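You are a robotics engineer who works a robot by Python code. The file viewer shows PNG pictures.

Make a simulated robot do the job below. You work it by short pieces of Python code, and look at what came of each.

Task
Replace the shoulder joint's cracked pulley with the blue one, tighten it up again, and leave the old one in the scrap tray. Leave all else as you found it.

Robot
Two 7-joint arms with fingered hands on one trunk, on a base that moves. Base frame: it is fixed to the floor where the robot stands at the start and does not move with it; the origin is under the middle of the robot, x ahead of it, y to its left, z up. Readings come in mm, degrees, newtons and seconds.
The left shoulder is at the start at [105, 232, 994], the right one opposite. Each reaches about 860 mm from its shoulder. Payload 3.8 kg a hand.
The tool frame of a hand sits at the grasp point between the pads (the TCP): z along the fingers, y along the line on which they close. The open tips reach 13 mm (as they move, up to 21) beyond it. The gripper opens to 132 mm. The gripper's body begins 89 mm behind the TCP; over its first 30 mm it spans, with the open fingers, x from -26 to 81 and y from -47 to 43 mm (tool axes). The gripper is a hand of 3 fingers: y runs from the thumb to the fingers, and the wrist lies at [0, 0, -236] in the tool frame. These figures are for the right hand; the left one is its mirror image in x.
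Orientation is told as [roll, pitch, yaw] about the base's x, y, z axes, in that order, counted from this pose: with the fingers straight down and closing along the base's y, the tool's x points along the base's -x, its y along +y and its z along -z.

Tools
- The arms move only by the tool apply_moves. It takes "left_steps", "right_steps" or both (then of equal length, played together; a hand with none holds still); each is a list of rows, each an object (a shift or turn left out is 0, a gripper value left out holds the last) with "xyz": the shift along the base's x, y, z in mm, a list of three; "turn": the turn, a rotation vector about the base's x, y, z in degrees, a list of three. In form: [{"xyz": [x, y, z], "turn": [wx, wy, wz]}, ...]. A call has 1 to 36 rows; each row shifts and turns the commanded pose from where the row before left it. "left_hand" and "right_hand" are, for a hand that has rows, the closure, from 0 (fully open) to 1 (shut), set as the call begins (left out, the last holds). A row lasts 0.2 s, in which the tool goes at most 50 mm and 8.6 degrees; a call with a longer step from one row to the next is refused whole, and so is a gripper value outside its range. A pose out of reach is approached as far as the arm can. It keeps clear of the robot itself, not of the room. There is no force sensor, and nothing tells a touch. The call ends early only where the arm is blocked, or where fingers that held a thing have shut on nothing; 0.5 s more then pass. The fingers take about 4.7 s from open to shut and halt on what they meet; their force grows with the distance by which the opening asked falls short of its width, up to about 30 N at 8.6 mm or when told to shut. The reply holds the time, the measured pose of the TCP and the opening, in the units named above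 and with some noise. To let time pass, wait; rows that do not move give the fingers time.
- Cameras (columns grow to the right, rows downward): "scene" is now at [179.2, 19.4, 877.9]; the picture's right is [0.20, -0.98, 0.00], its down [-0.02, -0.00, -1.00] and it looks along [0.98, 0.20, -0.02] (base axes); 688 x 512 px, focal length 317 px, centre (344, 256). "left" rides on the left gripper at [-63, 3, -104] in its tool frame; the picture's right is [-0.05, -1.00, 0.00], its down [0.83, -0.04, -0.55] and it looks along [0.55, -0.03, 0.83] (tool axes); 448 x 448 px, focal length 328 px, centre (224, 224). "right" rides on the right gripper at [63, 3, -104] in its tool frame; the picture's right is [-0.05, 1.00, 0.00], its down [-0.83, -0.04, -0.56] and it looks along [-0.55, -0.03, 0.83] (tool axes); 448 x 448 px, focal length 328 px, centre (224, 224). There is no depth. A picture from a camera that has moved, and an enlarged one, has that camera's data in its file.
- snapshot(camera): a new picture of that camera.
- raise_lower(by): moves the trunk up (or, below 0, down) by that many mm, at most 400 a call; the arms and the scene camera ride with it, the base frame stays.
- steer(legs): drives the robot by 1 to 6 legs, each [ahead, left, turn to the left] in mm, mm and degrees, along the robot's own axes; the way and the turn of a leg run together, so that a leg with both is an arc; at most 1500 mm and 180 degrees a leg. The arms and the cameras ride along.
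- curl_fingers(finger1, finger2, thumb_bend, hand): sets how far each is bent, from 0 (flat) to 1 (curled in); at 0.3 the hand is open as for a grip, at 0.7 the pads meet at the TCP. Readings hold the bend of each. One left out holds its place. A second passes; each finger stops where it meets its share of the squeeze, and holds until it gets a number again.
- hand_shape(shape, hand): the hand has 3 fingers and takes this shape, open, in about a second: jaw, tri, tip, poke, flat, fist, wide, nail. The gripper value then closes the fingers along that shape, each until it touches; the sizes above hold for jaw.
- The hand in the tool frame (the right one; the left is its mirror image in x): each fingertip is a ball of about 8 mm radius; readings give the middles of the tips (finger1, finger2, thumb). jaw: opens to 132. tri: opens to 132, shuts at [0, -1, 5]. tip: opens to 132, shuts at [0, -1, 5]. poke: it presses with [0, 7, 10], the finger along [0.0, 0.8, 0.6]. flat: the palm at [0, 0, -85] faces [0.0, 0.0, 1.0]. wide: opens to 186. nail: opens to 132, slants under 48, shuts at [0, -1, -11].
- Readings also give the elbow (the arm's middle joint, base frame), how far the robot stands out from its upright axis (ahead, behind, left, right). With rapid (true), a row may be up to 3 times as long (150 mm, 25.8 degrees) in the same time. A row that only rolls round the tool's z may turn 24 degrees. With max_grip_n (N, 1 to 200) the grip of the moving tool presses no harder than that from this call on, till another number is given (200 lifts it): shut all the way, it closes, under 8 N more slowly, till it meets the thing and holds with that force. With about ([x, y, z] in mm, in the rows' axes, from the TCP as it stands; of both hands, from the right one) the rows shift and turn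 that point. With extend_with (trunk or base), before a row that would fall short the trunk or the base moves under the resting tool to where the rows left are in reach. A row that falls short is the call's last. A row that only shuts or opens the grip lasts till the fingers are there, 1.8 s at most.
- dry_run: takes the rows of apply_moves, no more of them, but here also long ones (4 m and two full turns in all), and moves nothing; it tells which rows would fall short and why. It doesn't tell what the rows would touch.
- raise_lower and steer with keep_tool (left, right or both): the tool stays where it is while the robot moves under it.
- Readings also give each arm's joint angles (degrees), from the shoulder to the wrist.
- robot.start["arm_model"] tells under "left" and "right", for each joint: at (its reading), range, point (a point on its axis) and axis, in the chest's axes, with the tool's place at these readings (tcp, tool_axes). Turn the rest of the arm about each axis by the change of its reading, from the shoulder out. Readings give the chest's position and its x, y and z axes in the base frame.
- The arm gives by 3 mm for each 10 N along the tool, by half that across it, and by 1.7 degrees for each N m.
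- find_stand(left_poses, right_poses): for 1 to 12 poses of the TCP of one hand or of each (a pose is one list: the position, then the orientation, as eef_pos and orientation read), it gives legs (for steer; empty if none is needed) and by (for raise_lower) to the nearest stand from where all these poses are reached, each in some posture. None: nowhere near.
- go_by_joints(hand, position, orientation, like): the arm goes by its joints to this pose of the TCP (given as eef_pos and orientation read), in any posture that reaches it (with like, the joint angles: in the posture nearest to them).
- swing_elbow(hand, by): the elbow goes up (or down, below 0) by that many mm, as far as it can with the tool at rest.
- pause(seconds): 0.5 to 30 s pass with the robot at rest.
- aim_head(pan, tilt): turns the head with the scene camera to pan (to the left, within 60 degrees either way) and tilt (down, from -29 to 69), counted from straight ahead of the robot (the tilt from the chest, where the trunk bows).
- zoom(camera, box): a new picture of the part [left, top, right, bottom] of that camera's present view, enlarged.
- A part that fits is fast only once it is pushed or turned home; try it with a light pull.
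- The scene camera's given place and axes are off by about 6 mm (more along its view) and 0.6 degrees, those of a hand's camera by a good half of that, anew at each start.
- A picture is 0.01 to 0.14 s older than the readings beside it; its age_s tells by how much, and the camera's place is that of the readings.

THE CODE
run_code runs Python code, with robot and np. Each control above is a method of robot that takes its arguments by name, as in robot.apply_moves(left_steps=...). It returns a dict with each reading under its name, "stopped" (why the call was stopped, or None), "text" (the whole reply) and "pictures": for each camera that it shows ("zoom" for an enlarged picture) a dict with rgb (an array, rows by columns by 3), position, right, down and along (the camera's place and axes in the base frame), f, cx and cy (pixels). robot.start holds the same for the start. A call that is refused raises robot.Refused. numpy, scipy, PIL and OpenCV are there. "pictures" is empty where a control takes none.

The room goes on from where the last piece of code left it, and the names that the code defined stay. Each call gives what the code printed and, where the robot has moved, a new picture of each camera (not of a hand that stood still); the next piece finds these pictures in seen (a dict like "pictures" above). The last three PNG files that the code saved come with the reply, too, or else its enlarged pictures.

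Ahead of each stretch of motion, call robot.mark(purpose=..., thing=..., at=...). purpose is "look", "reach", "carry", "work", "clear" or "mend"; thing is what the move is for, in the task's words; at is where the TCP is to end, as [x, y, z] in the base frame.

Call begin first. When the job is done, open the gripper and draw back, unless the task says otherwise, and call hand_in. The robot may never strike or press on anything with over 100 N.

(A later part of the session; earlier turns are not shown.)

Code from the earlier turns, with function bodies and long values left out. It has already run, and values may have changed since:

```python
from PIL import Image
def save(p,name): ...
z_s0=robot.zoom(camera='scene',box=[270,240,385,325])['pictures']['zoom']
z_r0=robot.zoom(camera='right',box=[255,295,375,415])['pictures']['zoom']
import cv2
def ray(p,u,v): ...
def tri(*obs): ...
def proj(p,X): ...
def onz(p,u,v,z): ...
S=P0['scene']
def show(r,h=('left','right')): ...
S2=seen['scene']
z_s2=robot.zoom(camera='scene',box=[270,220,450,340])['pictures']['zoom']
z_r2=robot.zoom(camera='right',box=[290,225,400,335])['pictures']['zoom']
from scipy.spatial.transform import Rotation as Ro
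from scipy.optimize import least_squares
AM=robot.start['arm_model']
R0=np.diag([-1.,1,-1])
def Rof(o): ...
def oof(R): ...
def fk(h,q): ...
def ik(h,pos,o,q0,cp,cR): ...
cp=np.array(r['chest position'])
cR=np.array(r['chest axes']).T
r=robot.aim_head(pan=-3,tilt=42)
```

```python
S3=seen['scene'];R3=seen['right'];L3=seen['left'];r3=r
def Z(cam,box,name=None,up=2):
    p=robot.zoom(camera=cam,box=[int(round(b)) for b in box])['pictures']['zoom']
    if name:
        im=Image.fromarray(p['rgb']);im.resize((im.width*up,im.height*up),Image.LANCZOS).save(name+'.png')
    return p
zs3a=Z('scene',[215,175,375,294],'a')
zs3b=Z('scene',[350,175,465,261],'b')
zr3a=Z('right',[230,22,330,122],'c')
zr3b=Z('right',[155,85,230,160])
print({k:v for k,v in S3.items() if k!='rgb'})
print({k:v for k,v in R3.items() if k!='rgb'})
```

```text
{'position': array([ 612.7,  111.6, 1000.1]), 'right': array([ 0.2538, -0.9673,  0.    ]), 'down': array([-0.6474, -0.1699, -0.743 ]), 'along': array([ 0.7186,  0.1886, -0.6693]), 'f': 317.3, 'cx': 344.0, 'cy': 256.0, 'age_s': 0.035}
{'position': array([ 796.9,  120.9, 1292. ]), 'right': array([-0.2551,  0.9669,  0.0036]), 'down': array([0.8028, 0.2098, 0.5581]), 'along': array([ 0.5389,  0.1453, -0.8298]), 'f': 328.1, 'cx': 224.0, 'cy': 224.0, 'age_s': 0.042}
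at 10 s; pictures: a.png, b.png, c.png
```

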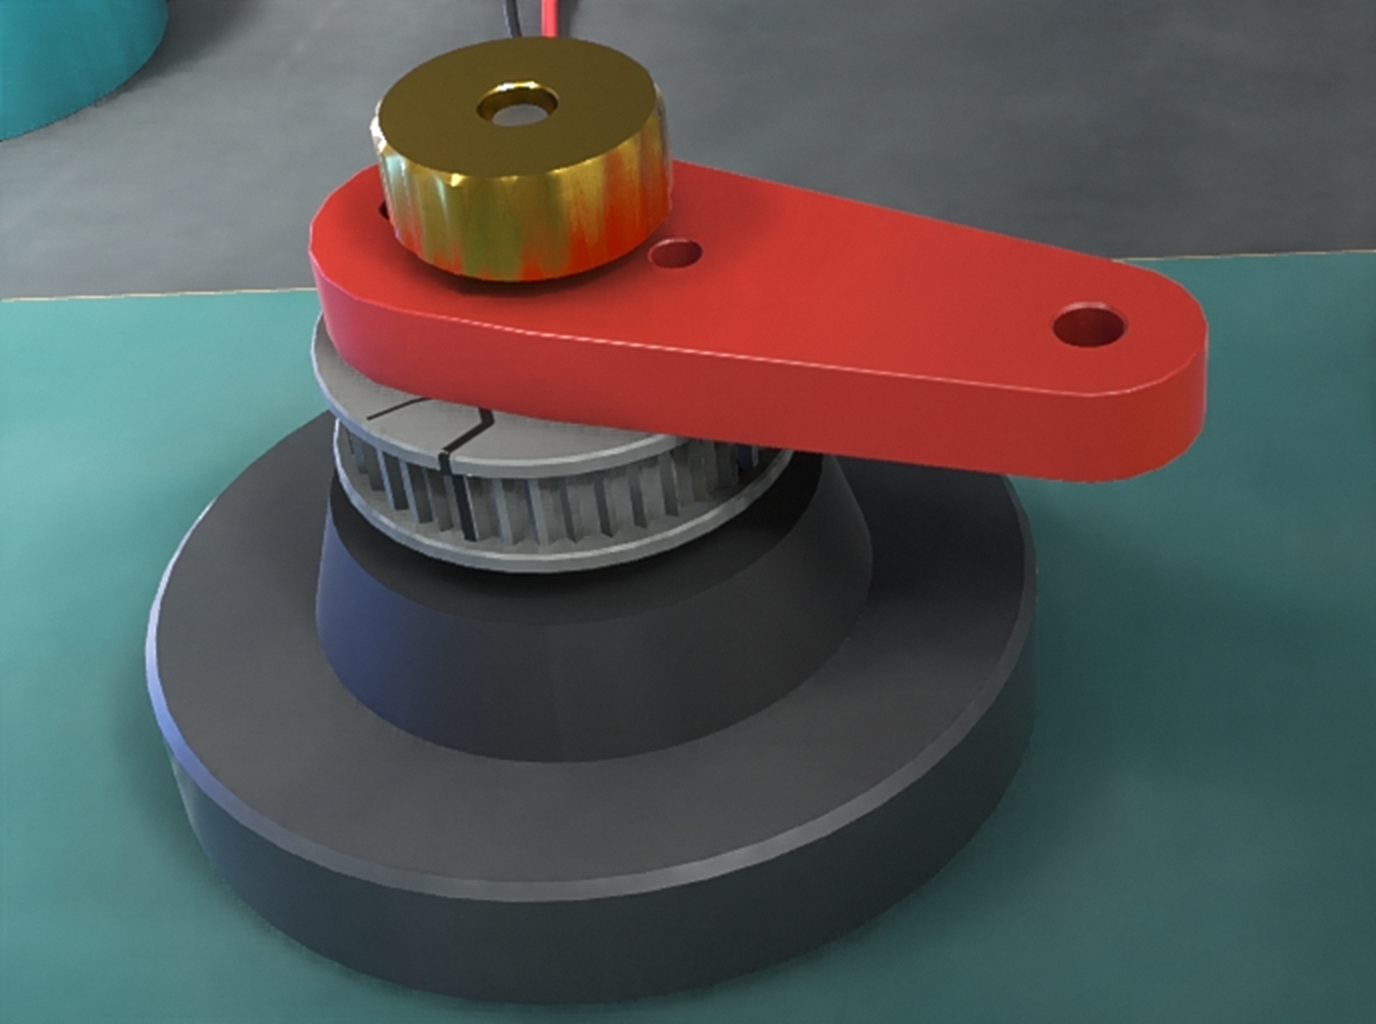

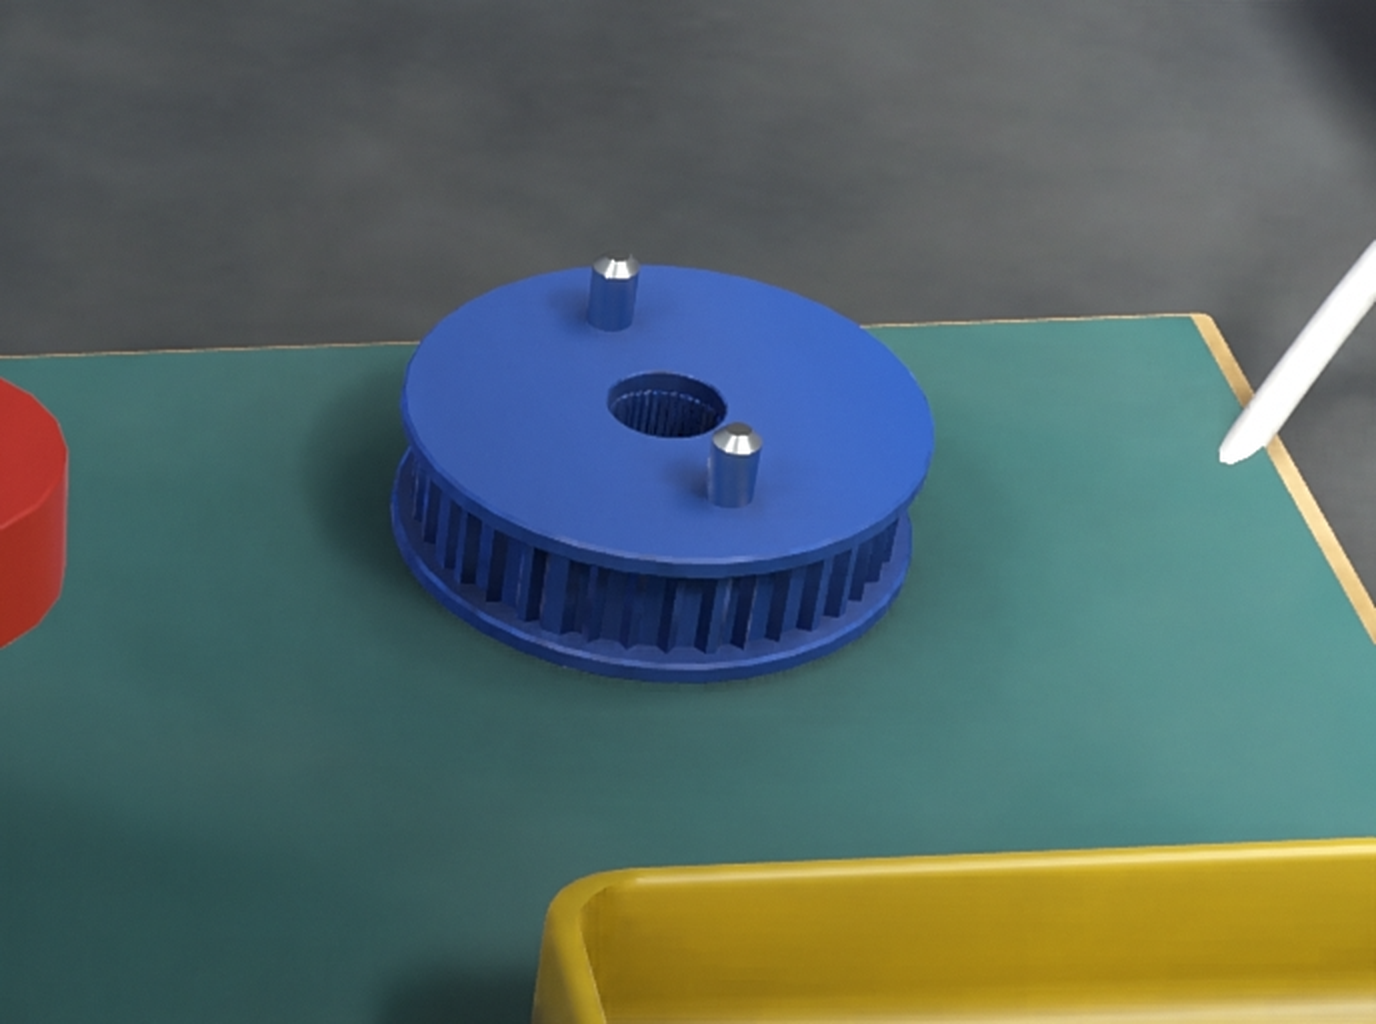

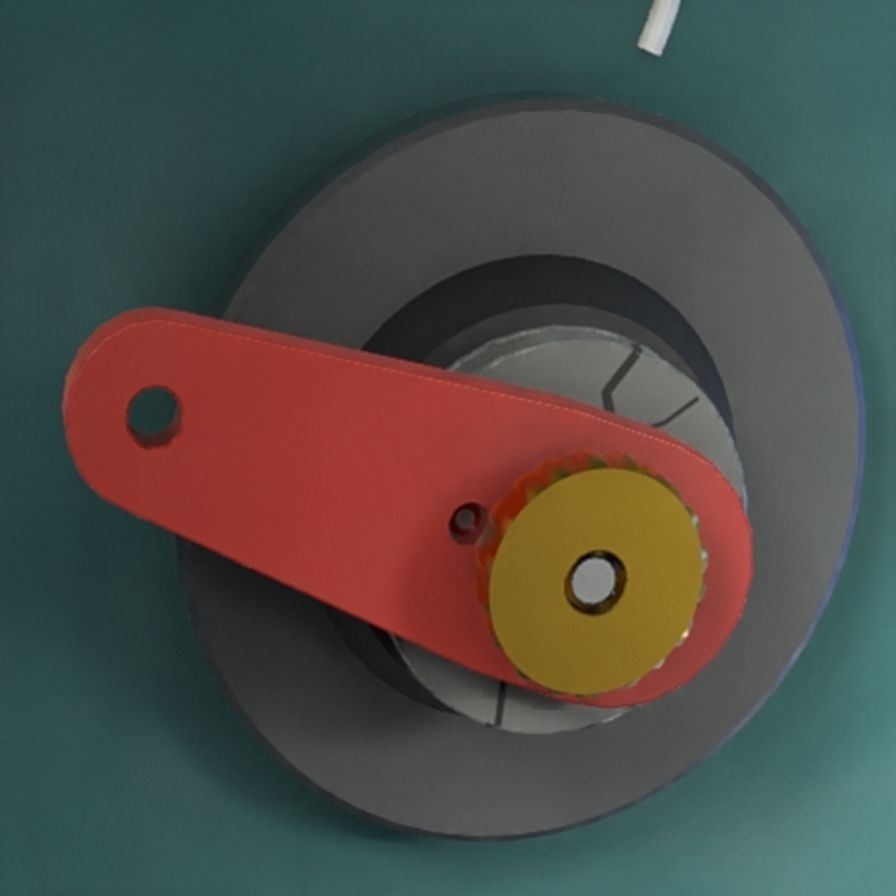

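```python
def up(p,name,k=2):
    im=Image.fromarray(p['rgb']);im.resize((im.width*k,im.height*k),Image.LANCZOS).save(name+'.png')
def side(ps,name,k=2):
    ims=[Image.fromarray(p['rgb'] if isinstance(p,dict) else p) for p in ps];ims=[im.resize((im.width*k,im.height*k),Image.LANCZOS) for im in ims]
    W=sum(i.width for i in ims);H=max(i.height for i in ims);o=Image.new('RGB',(W,H));x=0
    for i in ims:o.paste(i,(x,0));x+=i.width
    o.save(name+'.png')
up(zr3b,'a')
zs3c=Z('scene',[130,120,540,425],'b')
zr3c=Z('right',[120,0,380,260],'c',3)
```

```text
at 10 s; pictures: a.png, b.png, c.png
```

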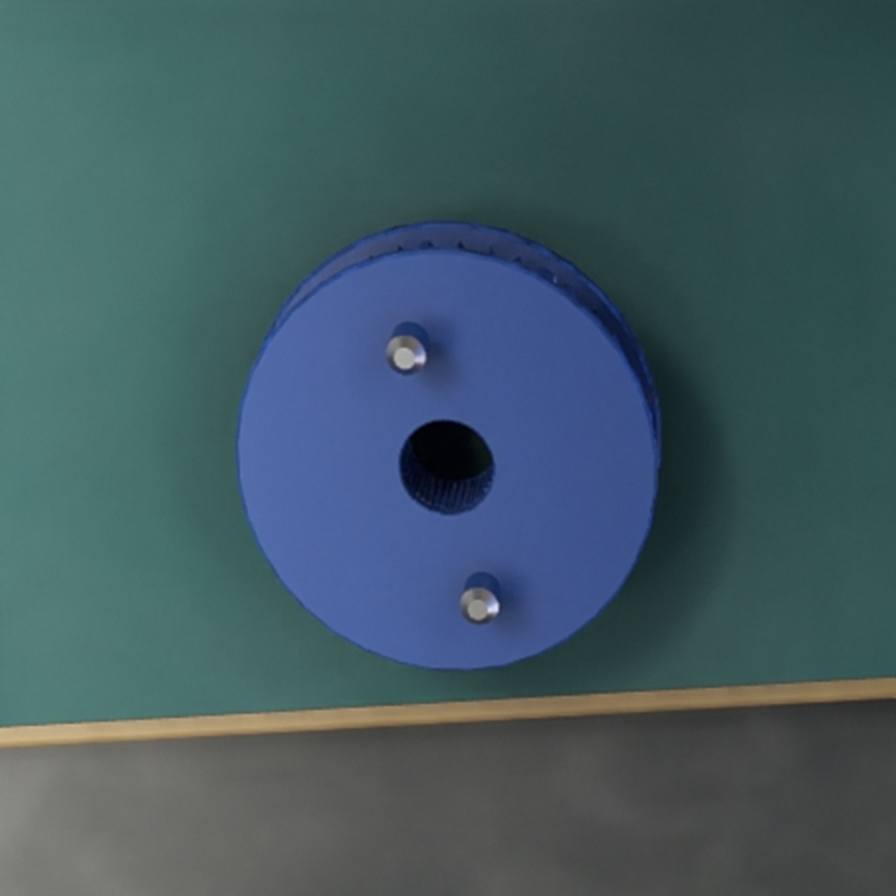

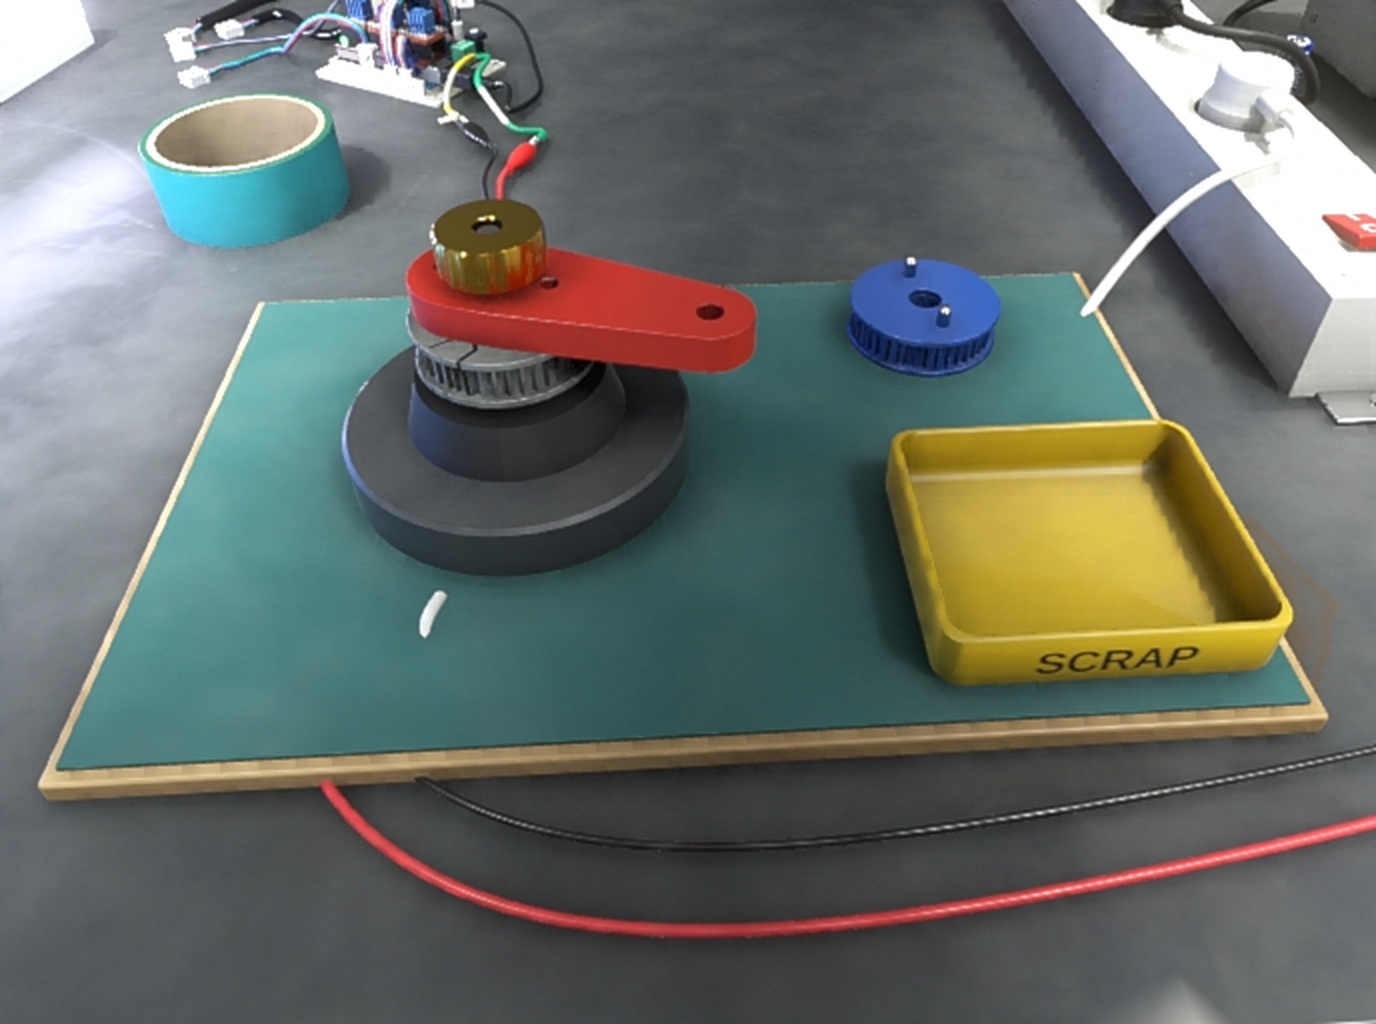

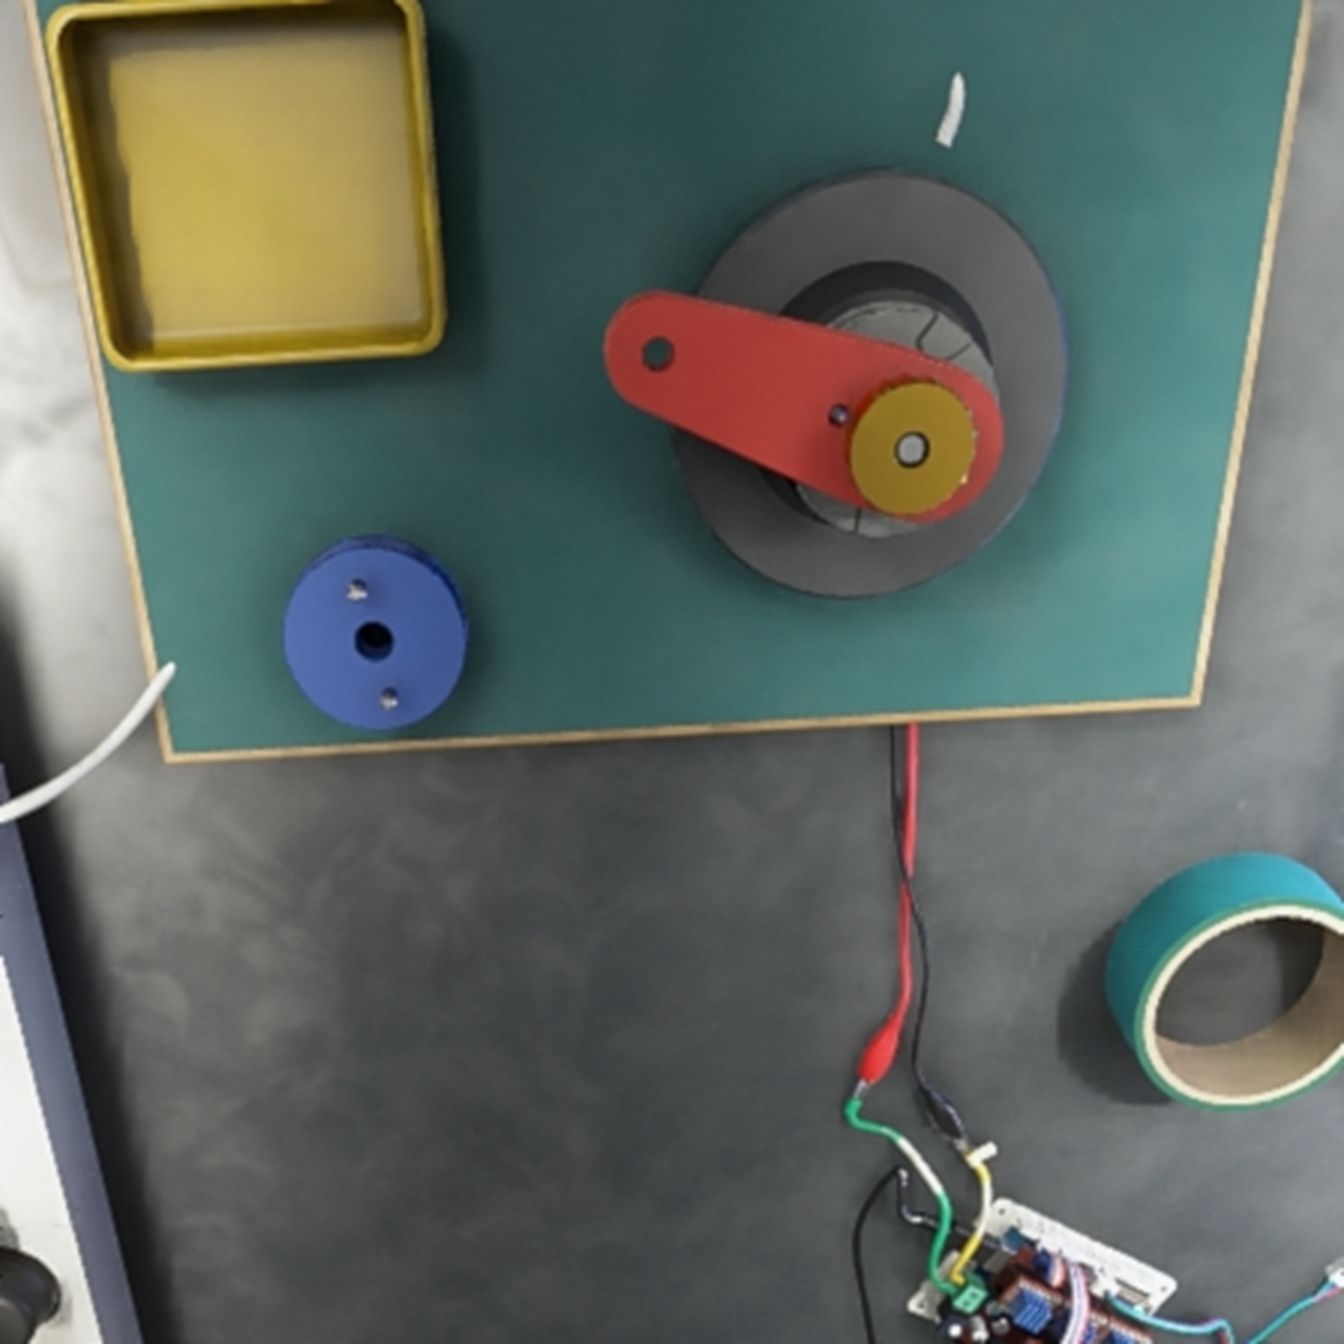

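```python
OBS=[]
def add(name,cam,p,u,v,k=1,w=1): OBS.append((name,cam,{a:b for a,b in p.items() if a!='rgb'},u/k,v/k,w))
for n,l in {
'nut':[('s',z_s0,226,122.5,1),('s',z_s2,241,177,1),('r',z_r2,379,292,1),('s',zs3a,517.5,103.5,2),('r',zr3a,596,582,2)],
'lend':[('s',z_s0,403,169,1),('s',z_s2,349,214,1),('r',z_r2,229.5,269.5,1),('s',zs3a,1090,325,2),('r',zr3a,154,417,2)],
'lpin':[('s',zs3a,675.5,252.5,2),('r',zr3a,467.5,523.5,2),('r',z_r2,331,268.5,1)],
'pinF':[('s',z_s0,570,265,1),('s',z_s2,458,237,1),('r',z_r0,287,339,1),('r',z_r2,85.5,362,1),('s',zs3b,616,257,2),('r',zr3b,477.5,609.5,2)],
'pinN':[('s',z_s0,599,274,1),('s',z_s2,476,254,1),('r',z_r0,262,305,1),('r',z_r2,62,327,1),('s',zs3b,738,429,2),('r',zr3b,404,358,2)],
'blue':[('s',zs3b,667.5,404.5,2),('r',zr3b,447.5,467,2),('r',z_r0,270.5,308,1),('r',z_r2,72,336.5,1)],
'mFL':[('s',zs3c,264,303,2),('r',zr3c,1190,696,3),('s',z_s2,77,265,1)],
'mFR':[('s',zs3c,1073,274,2),('r',zr3c,176,752,3),('s',z_s2,560,259,1),('r',z_r0,145,344,1)],
'mNL':[('s',zs3c,56,768,2),('s',z_s2,27,406,1),('l',L3,321,51,1)],
'mNR':[('s',zs3c,1311,701,2),('s',z_s2,660,397,1),('r',z_r0,28,100,1)]}.items():
    for c,p,u,v,k in l: add(n,c,p,u,v,k,w=1 if k>1 else .35)
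CAL={c:np.zeros(6) for c in 'srl'}
def cor(p,c,e=None):
    e=CAL[c] if e is None else e
    A=np.array([p['right'],p['down'],p['along']]).T
    A2=A@Ro.from_rotvec(np.radians(e[3:])).as_matrix()
    q=dict(p);q['position']=np.array(p['position'])+A@e[:3];q['right'],q['down'],q['along']=A2.T
    return q
PT={};FIX={}
def ba(verbose=True):
    names=sorted({o[0] for o in OBS if o[0] not in FIX})
    X0=[PT[n] if n in PT else tri(*[(o[2],o[3],o[4]) for o in OBS if o[0]==n])[0] for n in names]
    sig=np.r_[[4,4,6,.4,.4,.4],[2.2,2.2,3,.25,.25,.25]*2]
    def f(x,det=False):
        E={c:x[6*i:6*i+6] for i,c in enumerate('srl')};X=dict(zip(names,x[18:].reshape(-1,3)));X.update(FIX)
        res=[]
        for n,c,p,u,v,w in OBS:
            q=cor(p,c,E[c]);d=(X[n]-q['position'])@q['along']
            res.append((proj(q,X[n])-[u,v])*d/p['f']*(1 if det else w/.3))
        if det: return res
        ex=[(X[a][2]-X[b][2])/.2 for a,b in(('mFL','mFR'),('mFL','mNL'),('mFL','mNR'),('pinF','pinN'),('lend','lpin'))]
        return np.r_[np.ravel(res),x[:18]/sig,ex]
    s=least_squares(f,np.r_[CAL['s'],CAL['r'],CAL['l'],np.ravel(X0)],loss='soft_l1',f_scale=2)
    sd=np.sqrt(np.diag(np.linalg.inv(s.jac.T@s.jac)))
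    for i,c in enumerate('srl'): CAL[c]=s.x[6*i:6*i+6];print(c,CAL[c].round(2),sd[6*i:6*i+6].round(2))
    for i,n in enumerate(names): PT[n]=s.x[18+3*i:21+3*i];print(n,PT[n].round(1),sd[18+3*i:21+3*i].round(1))
    if verbose: print([(o[0],o[1],np.round(e,1).tolist()) for o,e in zip(OBS,f(s.x,True)) if np.linalg.norm(e)*o[5]>.3])
ba()
```

```text
s [ 8.35  1.39 -2.1  -0.46 -0.28  0.02] [1.85 1.88 1.6  0.12 0.05 0.08]
r [ 1.36 -2.02 -5.77  0.12  0.07 -0.24] [1.89 1.92 1.82 0.13 0.09 0.06]
l [-1.15  0.16  0.77 -0.04 -0.14 -0.06] [1.95 1.9  2.78 0.2  0.22 0.24]
blue [957.7 114.6 772.9] [1.5 1.9 2.2]
lend [850.7 169.  829.3] [1.3 1.8 2. ]
lpin [852.4 218.1 829.3] [1.3 1.8 2. ]
mFL [911.8 373.1 756.7] [1.3 1.7 2.1]
mFR [1015.5   58.4  756.7] [1.6 1.9 2.1]
mNL [711.6 306.6 756.7] [1.4 1.8 2.1]
mNR [815.5  -8.  756.7] [1.8 1.9 2.1]
nut [852.9 235.2 845.7] [1.3 1.8 2. ]
pinF [972.8 122.7 780.6] [1.5 1.9 2.1]
pinN [942.8 106.5 780.6] [1.5 1.9 2.1]
[('lend', 's', [-2.0, 0.0]), ('pinF', 'r', [0.5, 1.2]), ('pinN', 'r', [0.3, 1.0]), ('mFR', 'r', [-0.4, 0.0]), ('mFR', 's', [-1.1, -0.5]), ('mNR', 's', [0.3, -0.9])]
at 10 s; pictures: none, as the robot has not moved
```

```python
LAST=r
def pose(h): return np.array(LAST[h+'_eef_pos'],float),np.array(LAST[h+'_orientation'],float)
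def rows(p0,o0,p1,o1,n=None,v=40,w=8.3):
    p0,o0,p1,o1=[np.array(a,float) for a in(p0,o0,p1,o1)]
    if n is None: n=max(1,int(np.ceil(max(np.linalg.norm(p1-p0)/v,np.linalg.norm(o1-o0)/w))))
    out=[]
    for i in range(n):
        Ra=Rof(o0+(o1-o0)*i/n);Rb=Rof(o0+(o1-o0)*(i+1)/n)
        out.append({'xyz':((p1-p0)/n).round(3).tolist(),'turn':Ro.from_matrix(Rb@Ra.T).as_rotvec(degrees=True).round(4).tolist()})
    return out
def AP(**k):
    global LAST
    LAST=robot.apply_moves(**k)
    show(LAST,[h for h in('left','right') if h+'_steps' in k])
    return LAST
def go(h,p1,o1,c=None,n=None,v=40,**k):
    p0,o0=pose(h);o0[2]+=360*round((o1[2]-o0[2])/360)
    a={h+'_steps':rows(p0,o0,p1,o1,n,v)}
    if c is not None:a[h+'_hand']=c
    return AP(**a,**k)
def ZA(cam,X,half,name=None,k=2):
    p=robot.snapshot(camera=cam)['pictures'][cam];u,v=proj(cor(p,cam[0]),X)
    H,W=p['rgb'].shape[:2];hv=half*H/W
    u=np.clip(u,half,W-half);v=np.clip(v,hv,H-hv)
    return Z(cam,[u-half,v-hv,u+half,v+hv],name,k)
robot.mark(purpose='reach',thing='nut of the shoulder joint',at=[853,235,850])
r=go('right',[854,205,1010],[0,0,-70],c=0.55)
zr4a=ZA('right',PT['nut'],90,'a')
```

```text
t 12.3 stopped None
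right [854.3, 205.2, 1011.2] [0.1, -0.1, -70.3] w 59.6 bend [0.52, 0.52, 0.52] tips [[11.5, 37.0, 4.7], [-11.8, 37.0, 4.6], [0.1, -38.7, 4.4]] 
   q [118.3, 38.1, -83.1, 91.9, 106.8, -84.9, 75.7] elbow [852.2, -91.1, 1263.9]
base [425.2, 54.1, 17.8] chest [434.9, 60.0, 1154.2] [0.9187, 0.2946, -0.2631] trunk [-449.0, 33.0] out [522.0, 280.0, 576.0, 334.0] head [-3.1, 42.0]
EXTRA ["right joints allow a turn about the tool's z of: [100.0, -250.0]"]
at 12 s; pictures: scene, right, a.png
```

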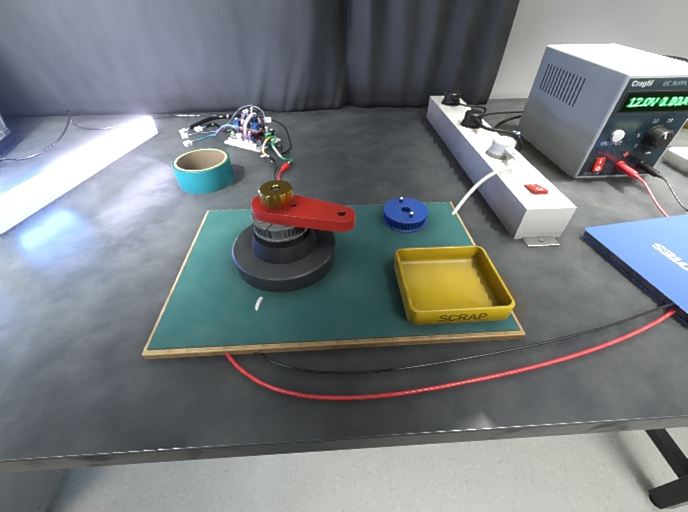

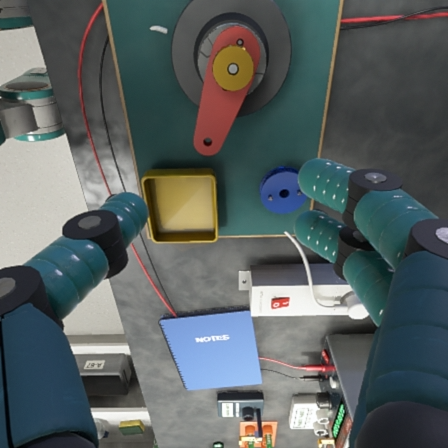

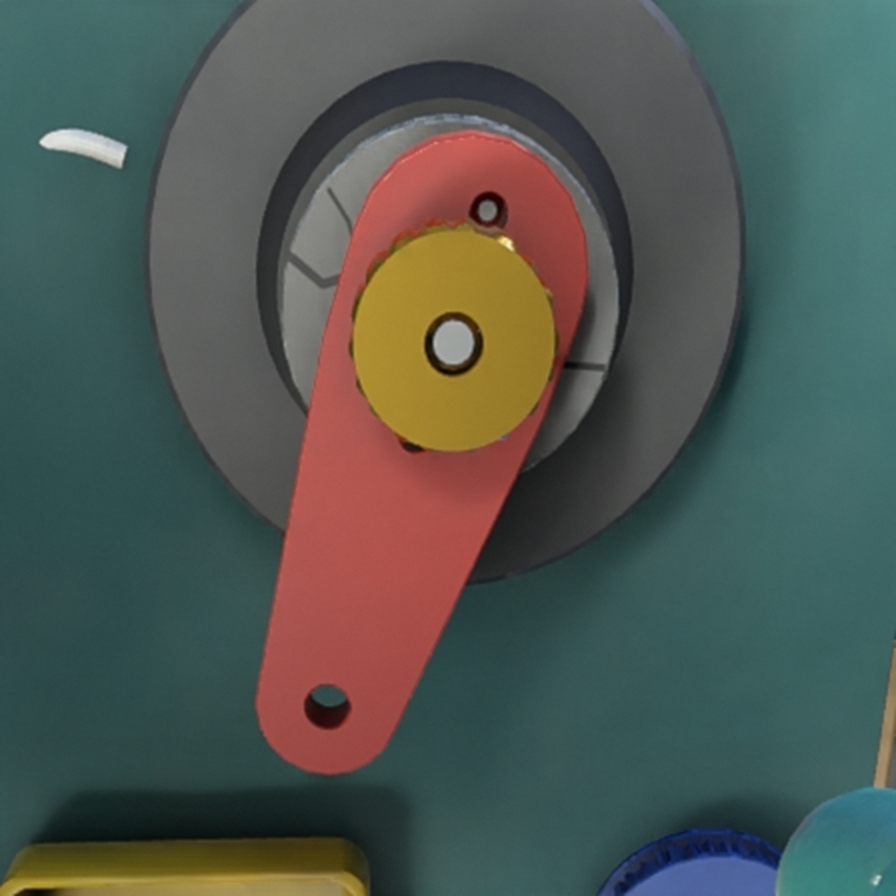

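```python
zr4b=ZA('right',PT['blue']+[0,-20,0],45,'b')
add('nut','r',zr4a,453.5,344,2);add('lend','r',zr4a,327.5,706,2)
ba()
r=go('right',[853,235,885],[0,0,-155])
zr5a=ZA('right',PT['nut'],150,'a')
zs5a=ZA('scene',PT['nut']+[0,0,15],100,'c')
```

```text
s [10.12  2.29 -2.61 -0.41 -0.26  0.06] [0.48 1.35 1.55 0.1  0.05 0.08]
r [-0.25 -3.19 -6.36  0.06  0.02 -0.21] [0.75 1.4  1.82 0.12 0.09 0.06]
l [-0.44  0.59  0.82 -0.09 -0.06 -0.01] [1.76 1.87 2.75 0.2  0.2  0.23]
blue [957.4 112.5 772.8] [0.6 0.5 2.2]
lend [850.4 167.  829.2] [0.4 0.4 2. ]
lpin [852.2 216.1 829.2] [0.5 0.4 2. ]
mFL [911.7 371.1 756.7] [0.6 0.4 2.2]
mFR [1015.2   56.3  756.7] [0.7 0.6 2.2]
mNL [711.3 304.6 756.7] [0.9 0.7 2.2]
mNR [814.9  -9.9 756.6] [1.  0.6 2.2]
nut [852.7 233.1 845.6] [0.4 0.3 2.1]
pinF [972.5 120.6 780.5] [0.6 0.5 2.2]
pinN [942.5 104.5 780.6] [0.6 0.5 2.2]
[('lend', 's', [-2.0, -0.1]), ('pinF', 'r', [0.6, 1.2]), ('pinN', 'r', [0.3, 1.0]), ('mFR', 'r', [-0.4, 0.0]), ('mFR', 's', [-1.0, -0.5]), ('mNR', 's', [0.3, -1.0])]
t 14.9 stopped None
right [852.7, 235.9, 882.1] [-0.3, 0.2, -154.7] w 59.6 bend [0.52, 0.52, 0.52] tips [[11.5, 37.0, 4.7], [-11.8, 37.0, 4.6], [0.1, -38.7, 4.4]] 
   q [113.1, 28.7, -96.0, 86.8, 101.7, -69.6, 160.8] elbow [854.3, -50.7, 1215.8]
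base [425.2, 54.1, 17.8] chest [435.2, 59.9, 1153.7] [0.9183, 0.2945, -0.2646] trunk [-449.0, 33.0] out [548.0, 280.0, 576.0, 312.0] head [-3.1, 42.0]
EXTRA ["right joints allow a turn about the tool's z of: [10.0, -330.0]"]
at 15 s; pictures: scene, right, b.png, a.png, c.png
```

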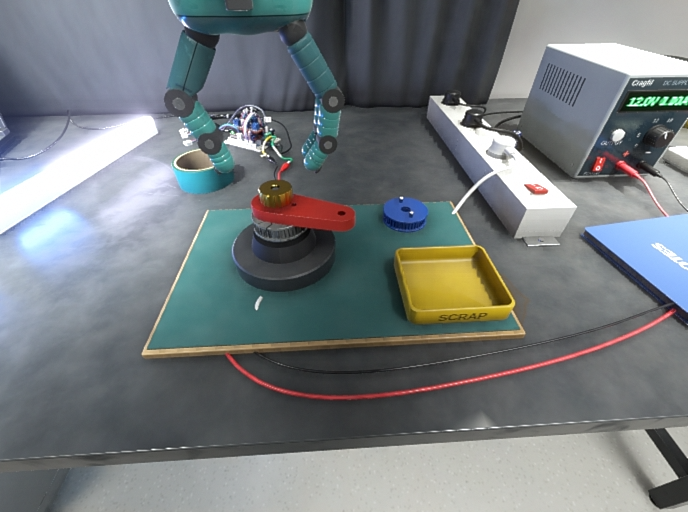

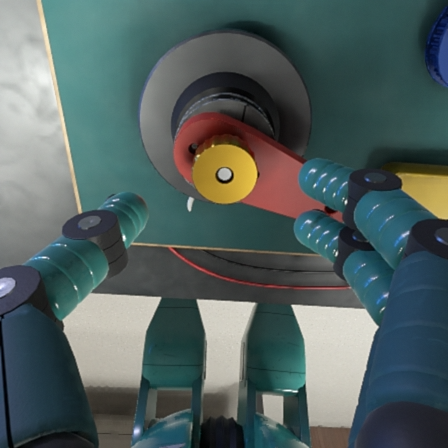

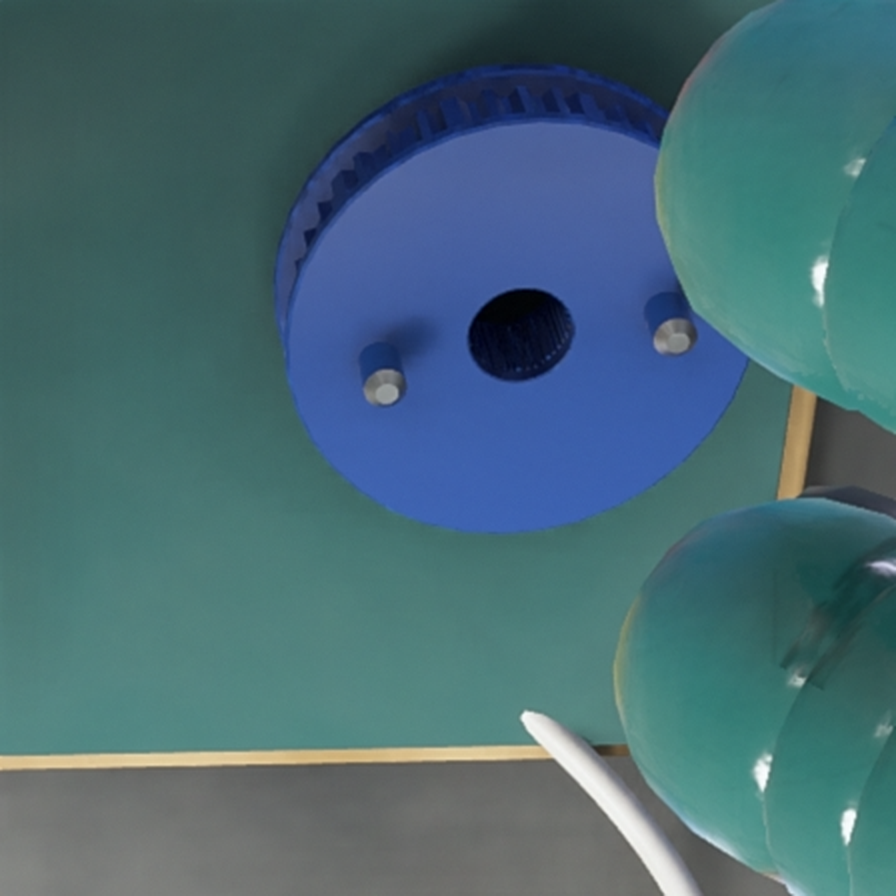

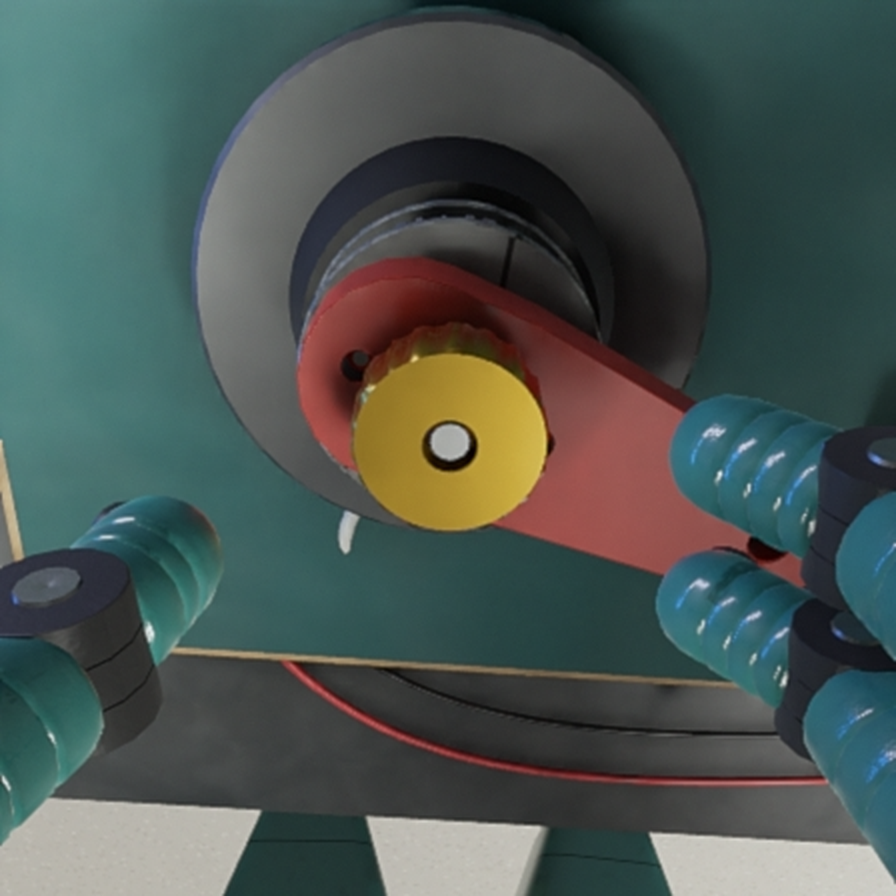

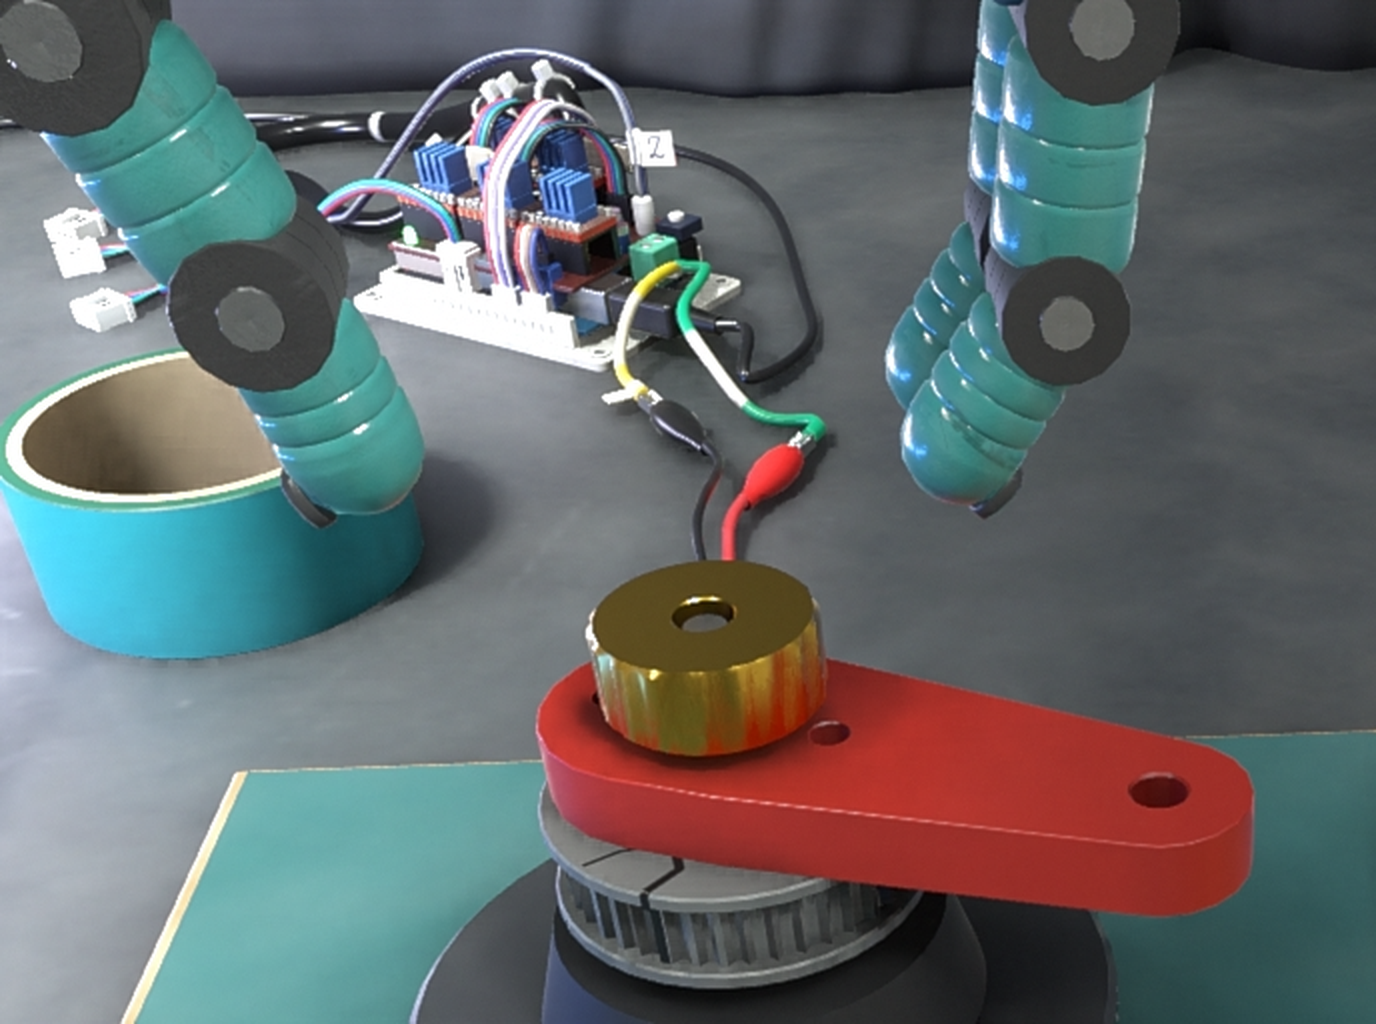

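```python
add('blue','r',zr4b,521.5,334.5,2);add('pinN','r',zr4b,386.5,393.5,2);add('pinF','r',zr4b,678.5,342.5,2)
add('nut','r',zr5a,450,446,2);add('nut','s',zs5a,703.5,614,2);add('lend','s',zs5a,1159.5,790,2);add('lpin','s',zs5a,829,732,2);add('mFL','s',zs5a,246,772,2)
ba()
def tips(r,h):
    return np.array(r[h+'_eef_pos'])+np.array(r[h+'_fingertips'])@Rof(r[h+'_orientation']).T
def circ(c,rad,n=72,R=np.eye(3)):
    a=np.linspace(0,2*np.pi,n+1);return np.array(c)+rad*np.c_[np.cos(a),np.sin(a),0*a]@R.T
def ball(q,c,rad):
    d=c-q['position'];d/=np.linalg.norm(d);a=np.cross(d,[0,.1,1]);a/=np.linalg.norm(a)
    return circ(c,rad,R=np.array([a,np.cross(d,a),d]).T)
def ov(p,c,curves=(),balls=(),name='a',k=2):
    q=cor(p,c);im=cv2.resize(p['rgb'],None,fx=k,fy=k,interpolation=cv2.INTER_CUBIC)
    for cu in list(curves)+[ball(q,b,8) for b in balls]:
        uv=proj(q,cu)*k-.5;cv2.polylines(im,[(uv*16).astype(np.int32)],False,(255,255,0),1,cv2.LINE_AA,4)
    if name: Image.fromarray(im).save(name+'.png')
    return im
r5=r
N=PT['nut'];cs=[circ(N,15),circ(N-[0,0,14],16),circ(N-[0,0,29.4],28),circ(N-[0,0,45.4],28),circ([N[0],N[1],PT['mFL'][2]],56)]
ov(zs5a,'s',cs,tips(r,'right'),'a');ov(zr5a,'r',cs,tips(r,'right'),'b');
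```

```text
s [10.35  2.56 -3.38 -0.37 -0.25  0.05] [0.38 1.13 1.41 0.09 0.04 0.07]
r [-0.25 -2.65 -6.96  0.11 -0.01 -0.21] [0.44 1.17 1.71 0.06 0.06 0.04]
l [-0.31  0.83  0.98 -0.12 -0.05  0.01] [1.75 1.88 2.76 0.2  0.2  0.23]
blue [957.3 112.1 773.1] [0.3 0.3 2.1]
lend [850.2 166.7 829.4] [0.3 0.2 1.9]
lpin [852.1 215.9 829.4] [0.3 0.3 1.9]
mFL [911.6 370.8 757. ] [0.4 0.4 2.1]
mFR [1015.    55.9  757.1] [0.5 0.4 2.1]
mNL [710.9 304.2 757. ] [0.6 0.6 2.1]
mNR [814.5 -10.4 757. ] [0.8 0.5 2.1]
nut [852.6 233.  845.6] [0.3 0.2 1.9]
pinF [972.4 120.2 780.9] [0.3 0.3 2.1]
pinN [942.3 104.  781. ] [0.3 0.3 2.1]
[('nut', 's', [0.0, 1.0]), ('lend', 's', [-2.1, -0.1]), ('lend', 's', [0.2, 0.9]), ('pinF', 'r', [0.6, 1.5]), ('pinN', 'r', [0.3, 1.2]), ('mFR', 'r', [-0.4, 0.0]), ('mFR', 's', [-1.1, -0.4]), ('mNR', 's', [0.3, -1.0])]
at 15 s; pictures: a.png, b.png
```

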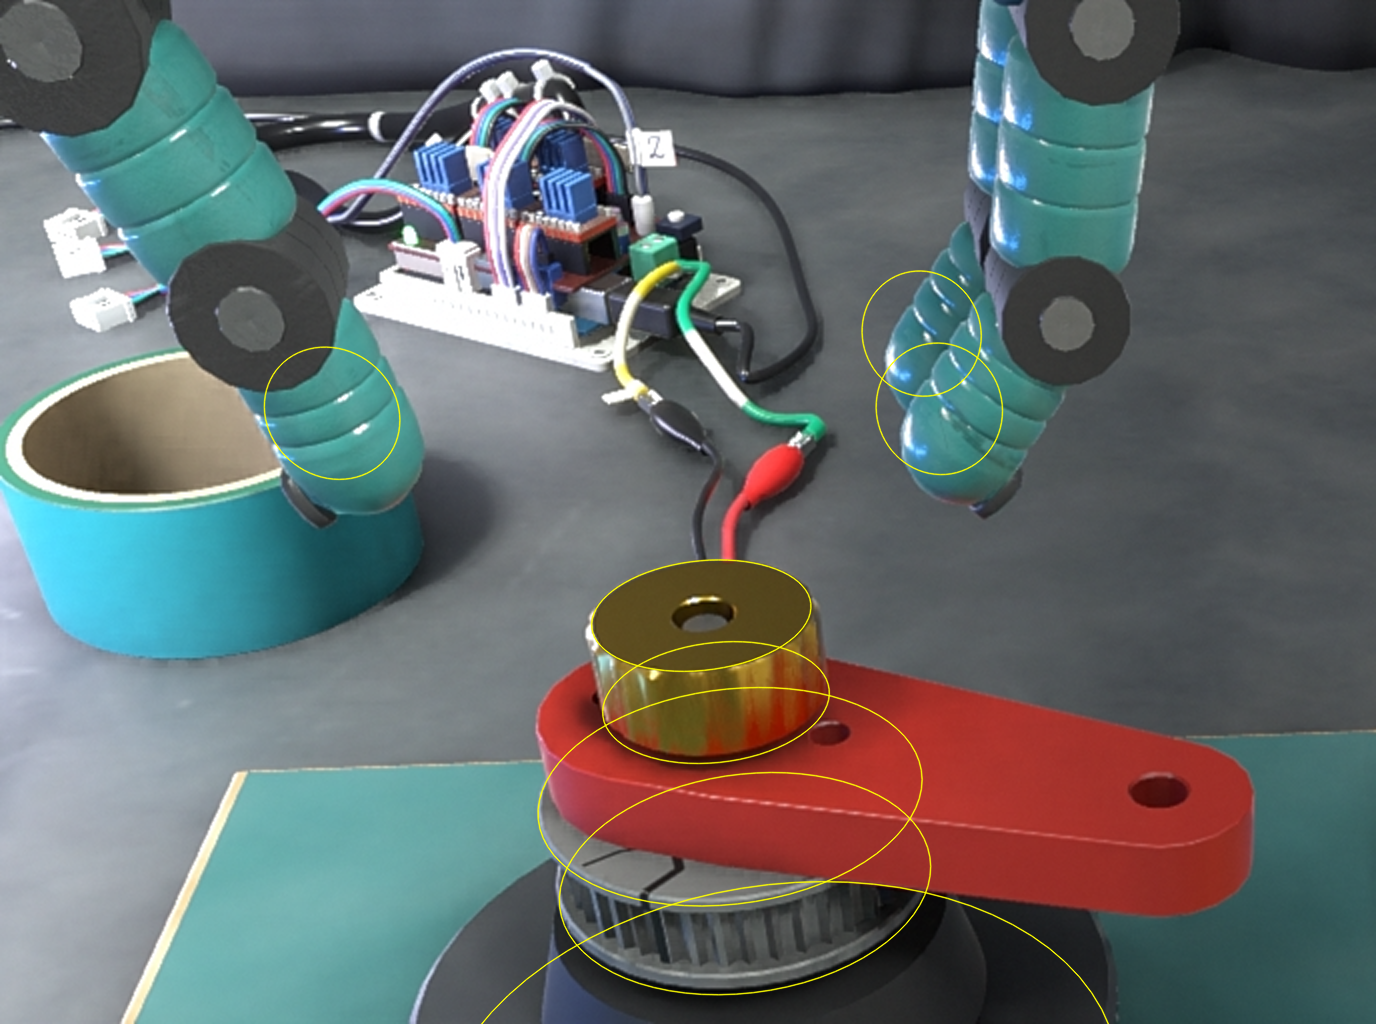

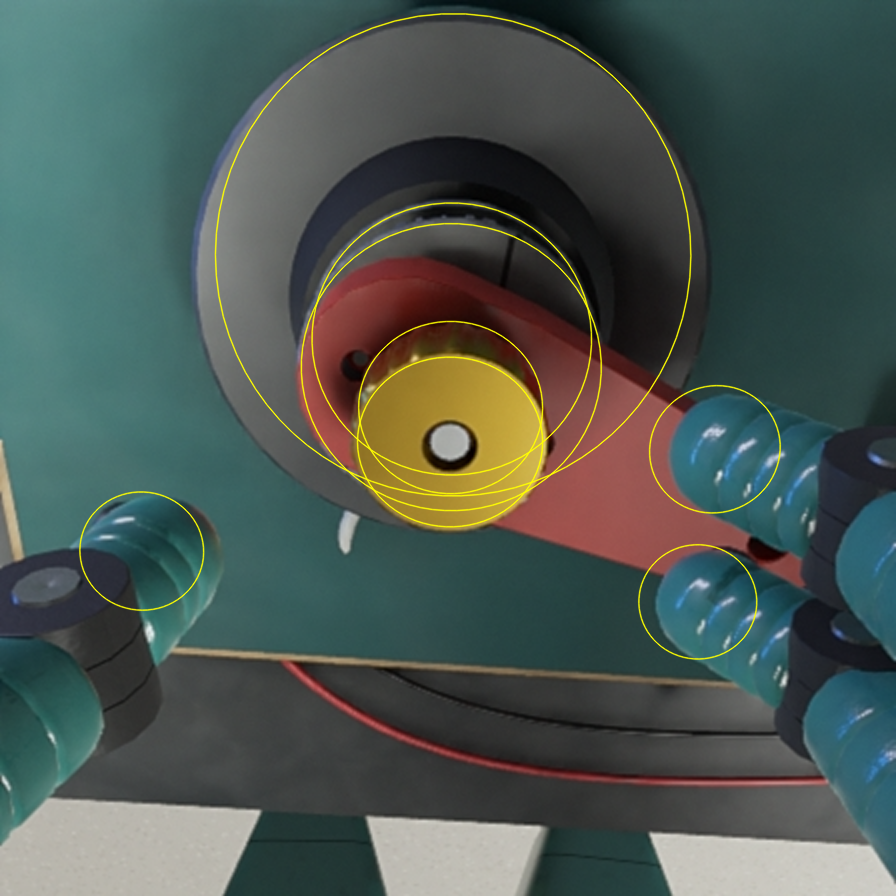

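```python
T=tips(r5,'right')
FIX.update({'t5f1':T[0],'t5f2':T[1],'t5th':T[2]})
add('t5th','s',zs5a,360,450,2);add('t5f2','s',zs5a,959,446,2);add('t5f1','s',zs5a,939,368,2,.5)
add('t5th','r',zr5a,164,553,2);add('t5f1','r',zr5a,727,452,2);add('t5f2','r',zr5a,708,603,2)
ba()
```

```text
s [ 8.92  0.04 -6.45 -0.17 -0.28  0.04] [0.37 0.41 0.56 0.05 0.05 0.07]
r [-3.17 -3.06 -8.87 -0.1   0.45 -0.03] [0.29 0.25 0.39 0.04 0.04 0.04]
l [-0.18  1.15  1.2  -0.16 -0.04  0.02] [1.72 1.91 2.78 0.2  0.2  0.23]
blue [956.3 113.8 778.7] [0.3 0.3 0.5]
lend [849.7 168.1 834.3] [0.2 0.2 0.3]
lpin [851.5 217.1 834.4] [0.3 0.3 0.3]
mFL [911.  372.1 762.4] [0.4 0.4 0.4]
mFR [1013.8   57.7  762.5] [0.5 0.4 0.5]
mNL [710.2 305.  762.4] [0.5 0.5 0.5]
mNR [813.7  -8.5 762.3] [0.8 0.5 0.5]
nut [852.1 234.2 850.4] [0.3 0.2 0.4]
pinF [971.3 121.8 786.4] [0.3 0.3 0.4]
pinN [941.4 105.7 786.4] [0.3 0.3 0.4]
[('nut', 's', [0.5, 1.3]), ('nut', 'r', [-0.8, -0.6]), ('nut', 'r', [0.6, 0.2]), ('lend', 's', [-1.8, -0.2]), ('lend', 's', [0.4, 1.0]), ('lend', 'r', [-0.7, -0.6]), ('lend', 'r', [0.5, -0.1]), ('lpin', 'r', [0.7, 0.1]), ('lpin', 'r', [-1.1, -0.8]), ('pinF', 'r', [0.8, -0.4]), ('blue', 'r', [0.9, -0.4]), ('blue', 'r', [-0.7, -0.7]), ('mFL', 's', [1.2, -0.1]), ('mFR', 's', [-0.4, 0.4]), ('mFR', 'r', [-1.2, 0.2]), ('mFR', 's', [-1.5, -0.2]), ('mFR', 'r', [0.7, -0.5]), ('mNR', 's', [-0.3, -1.5]), ('mNR', 'r', [0.9, 1.0]), ('nut', 'r', [0.6, -0.3]), ('nut', 'r', [0.2, 2.3]), ('t5th', 's', [-0.6, -0.2]), ('t5f2', 's', [-0.6, -0.2]), ('t5th', 'r', [-0.6, -0.1]), ('t5f1', 'r', [-0.4, -0.1]), ('t5f2', 'r', [-0.3, -0.4])]
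at 15 s; pictures: none, as the robot has not moved
```

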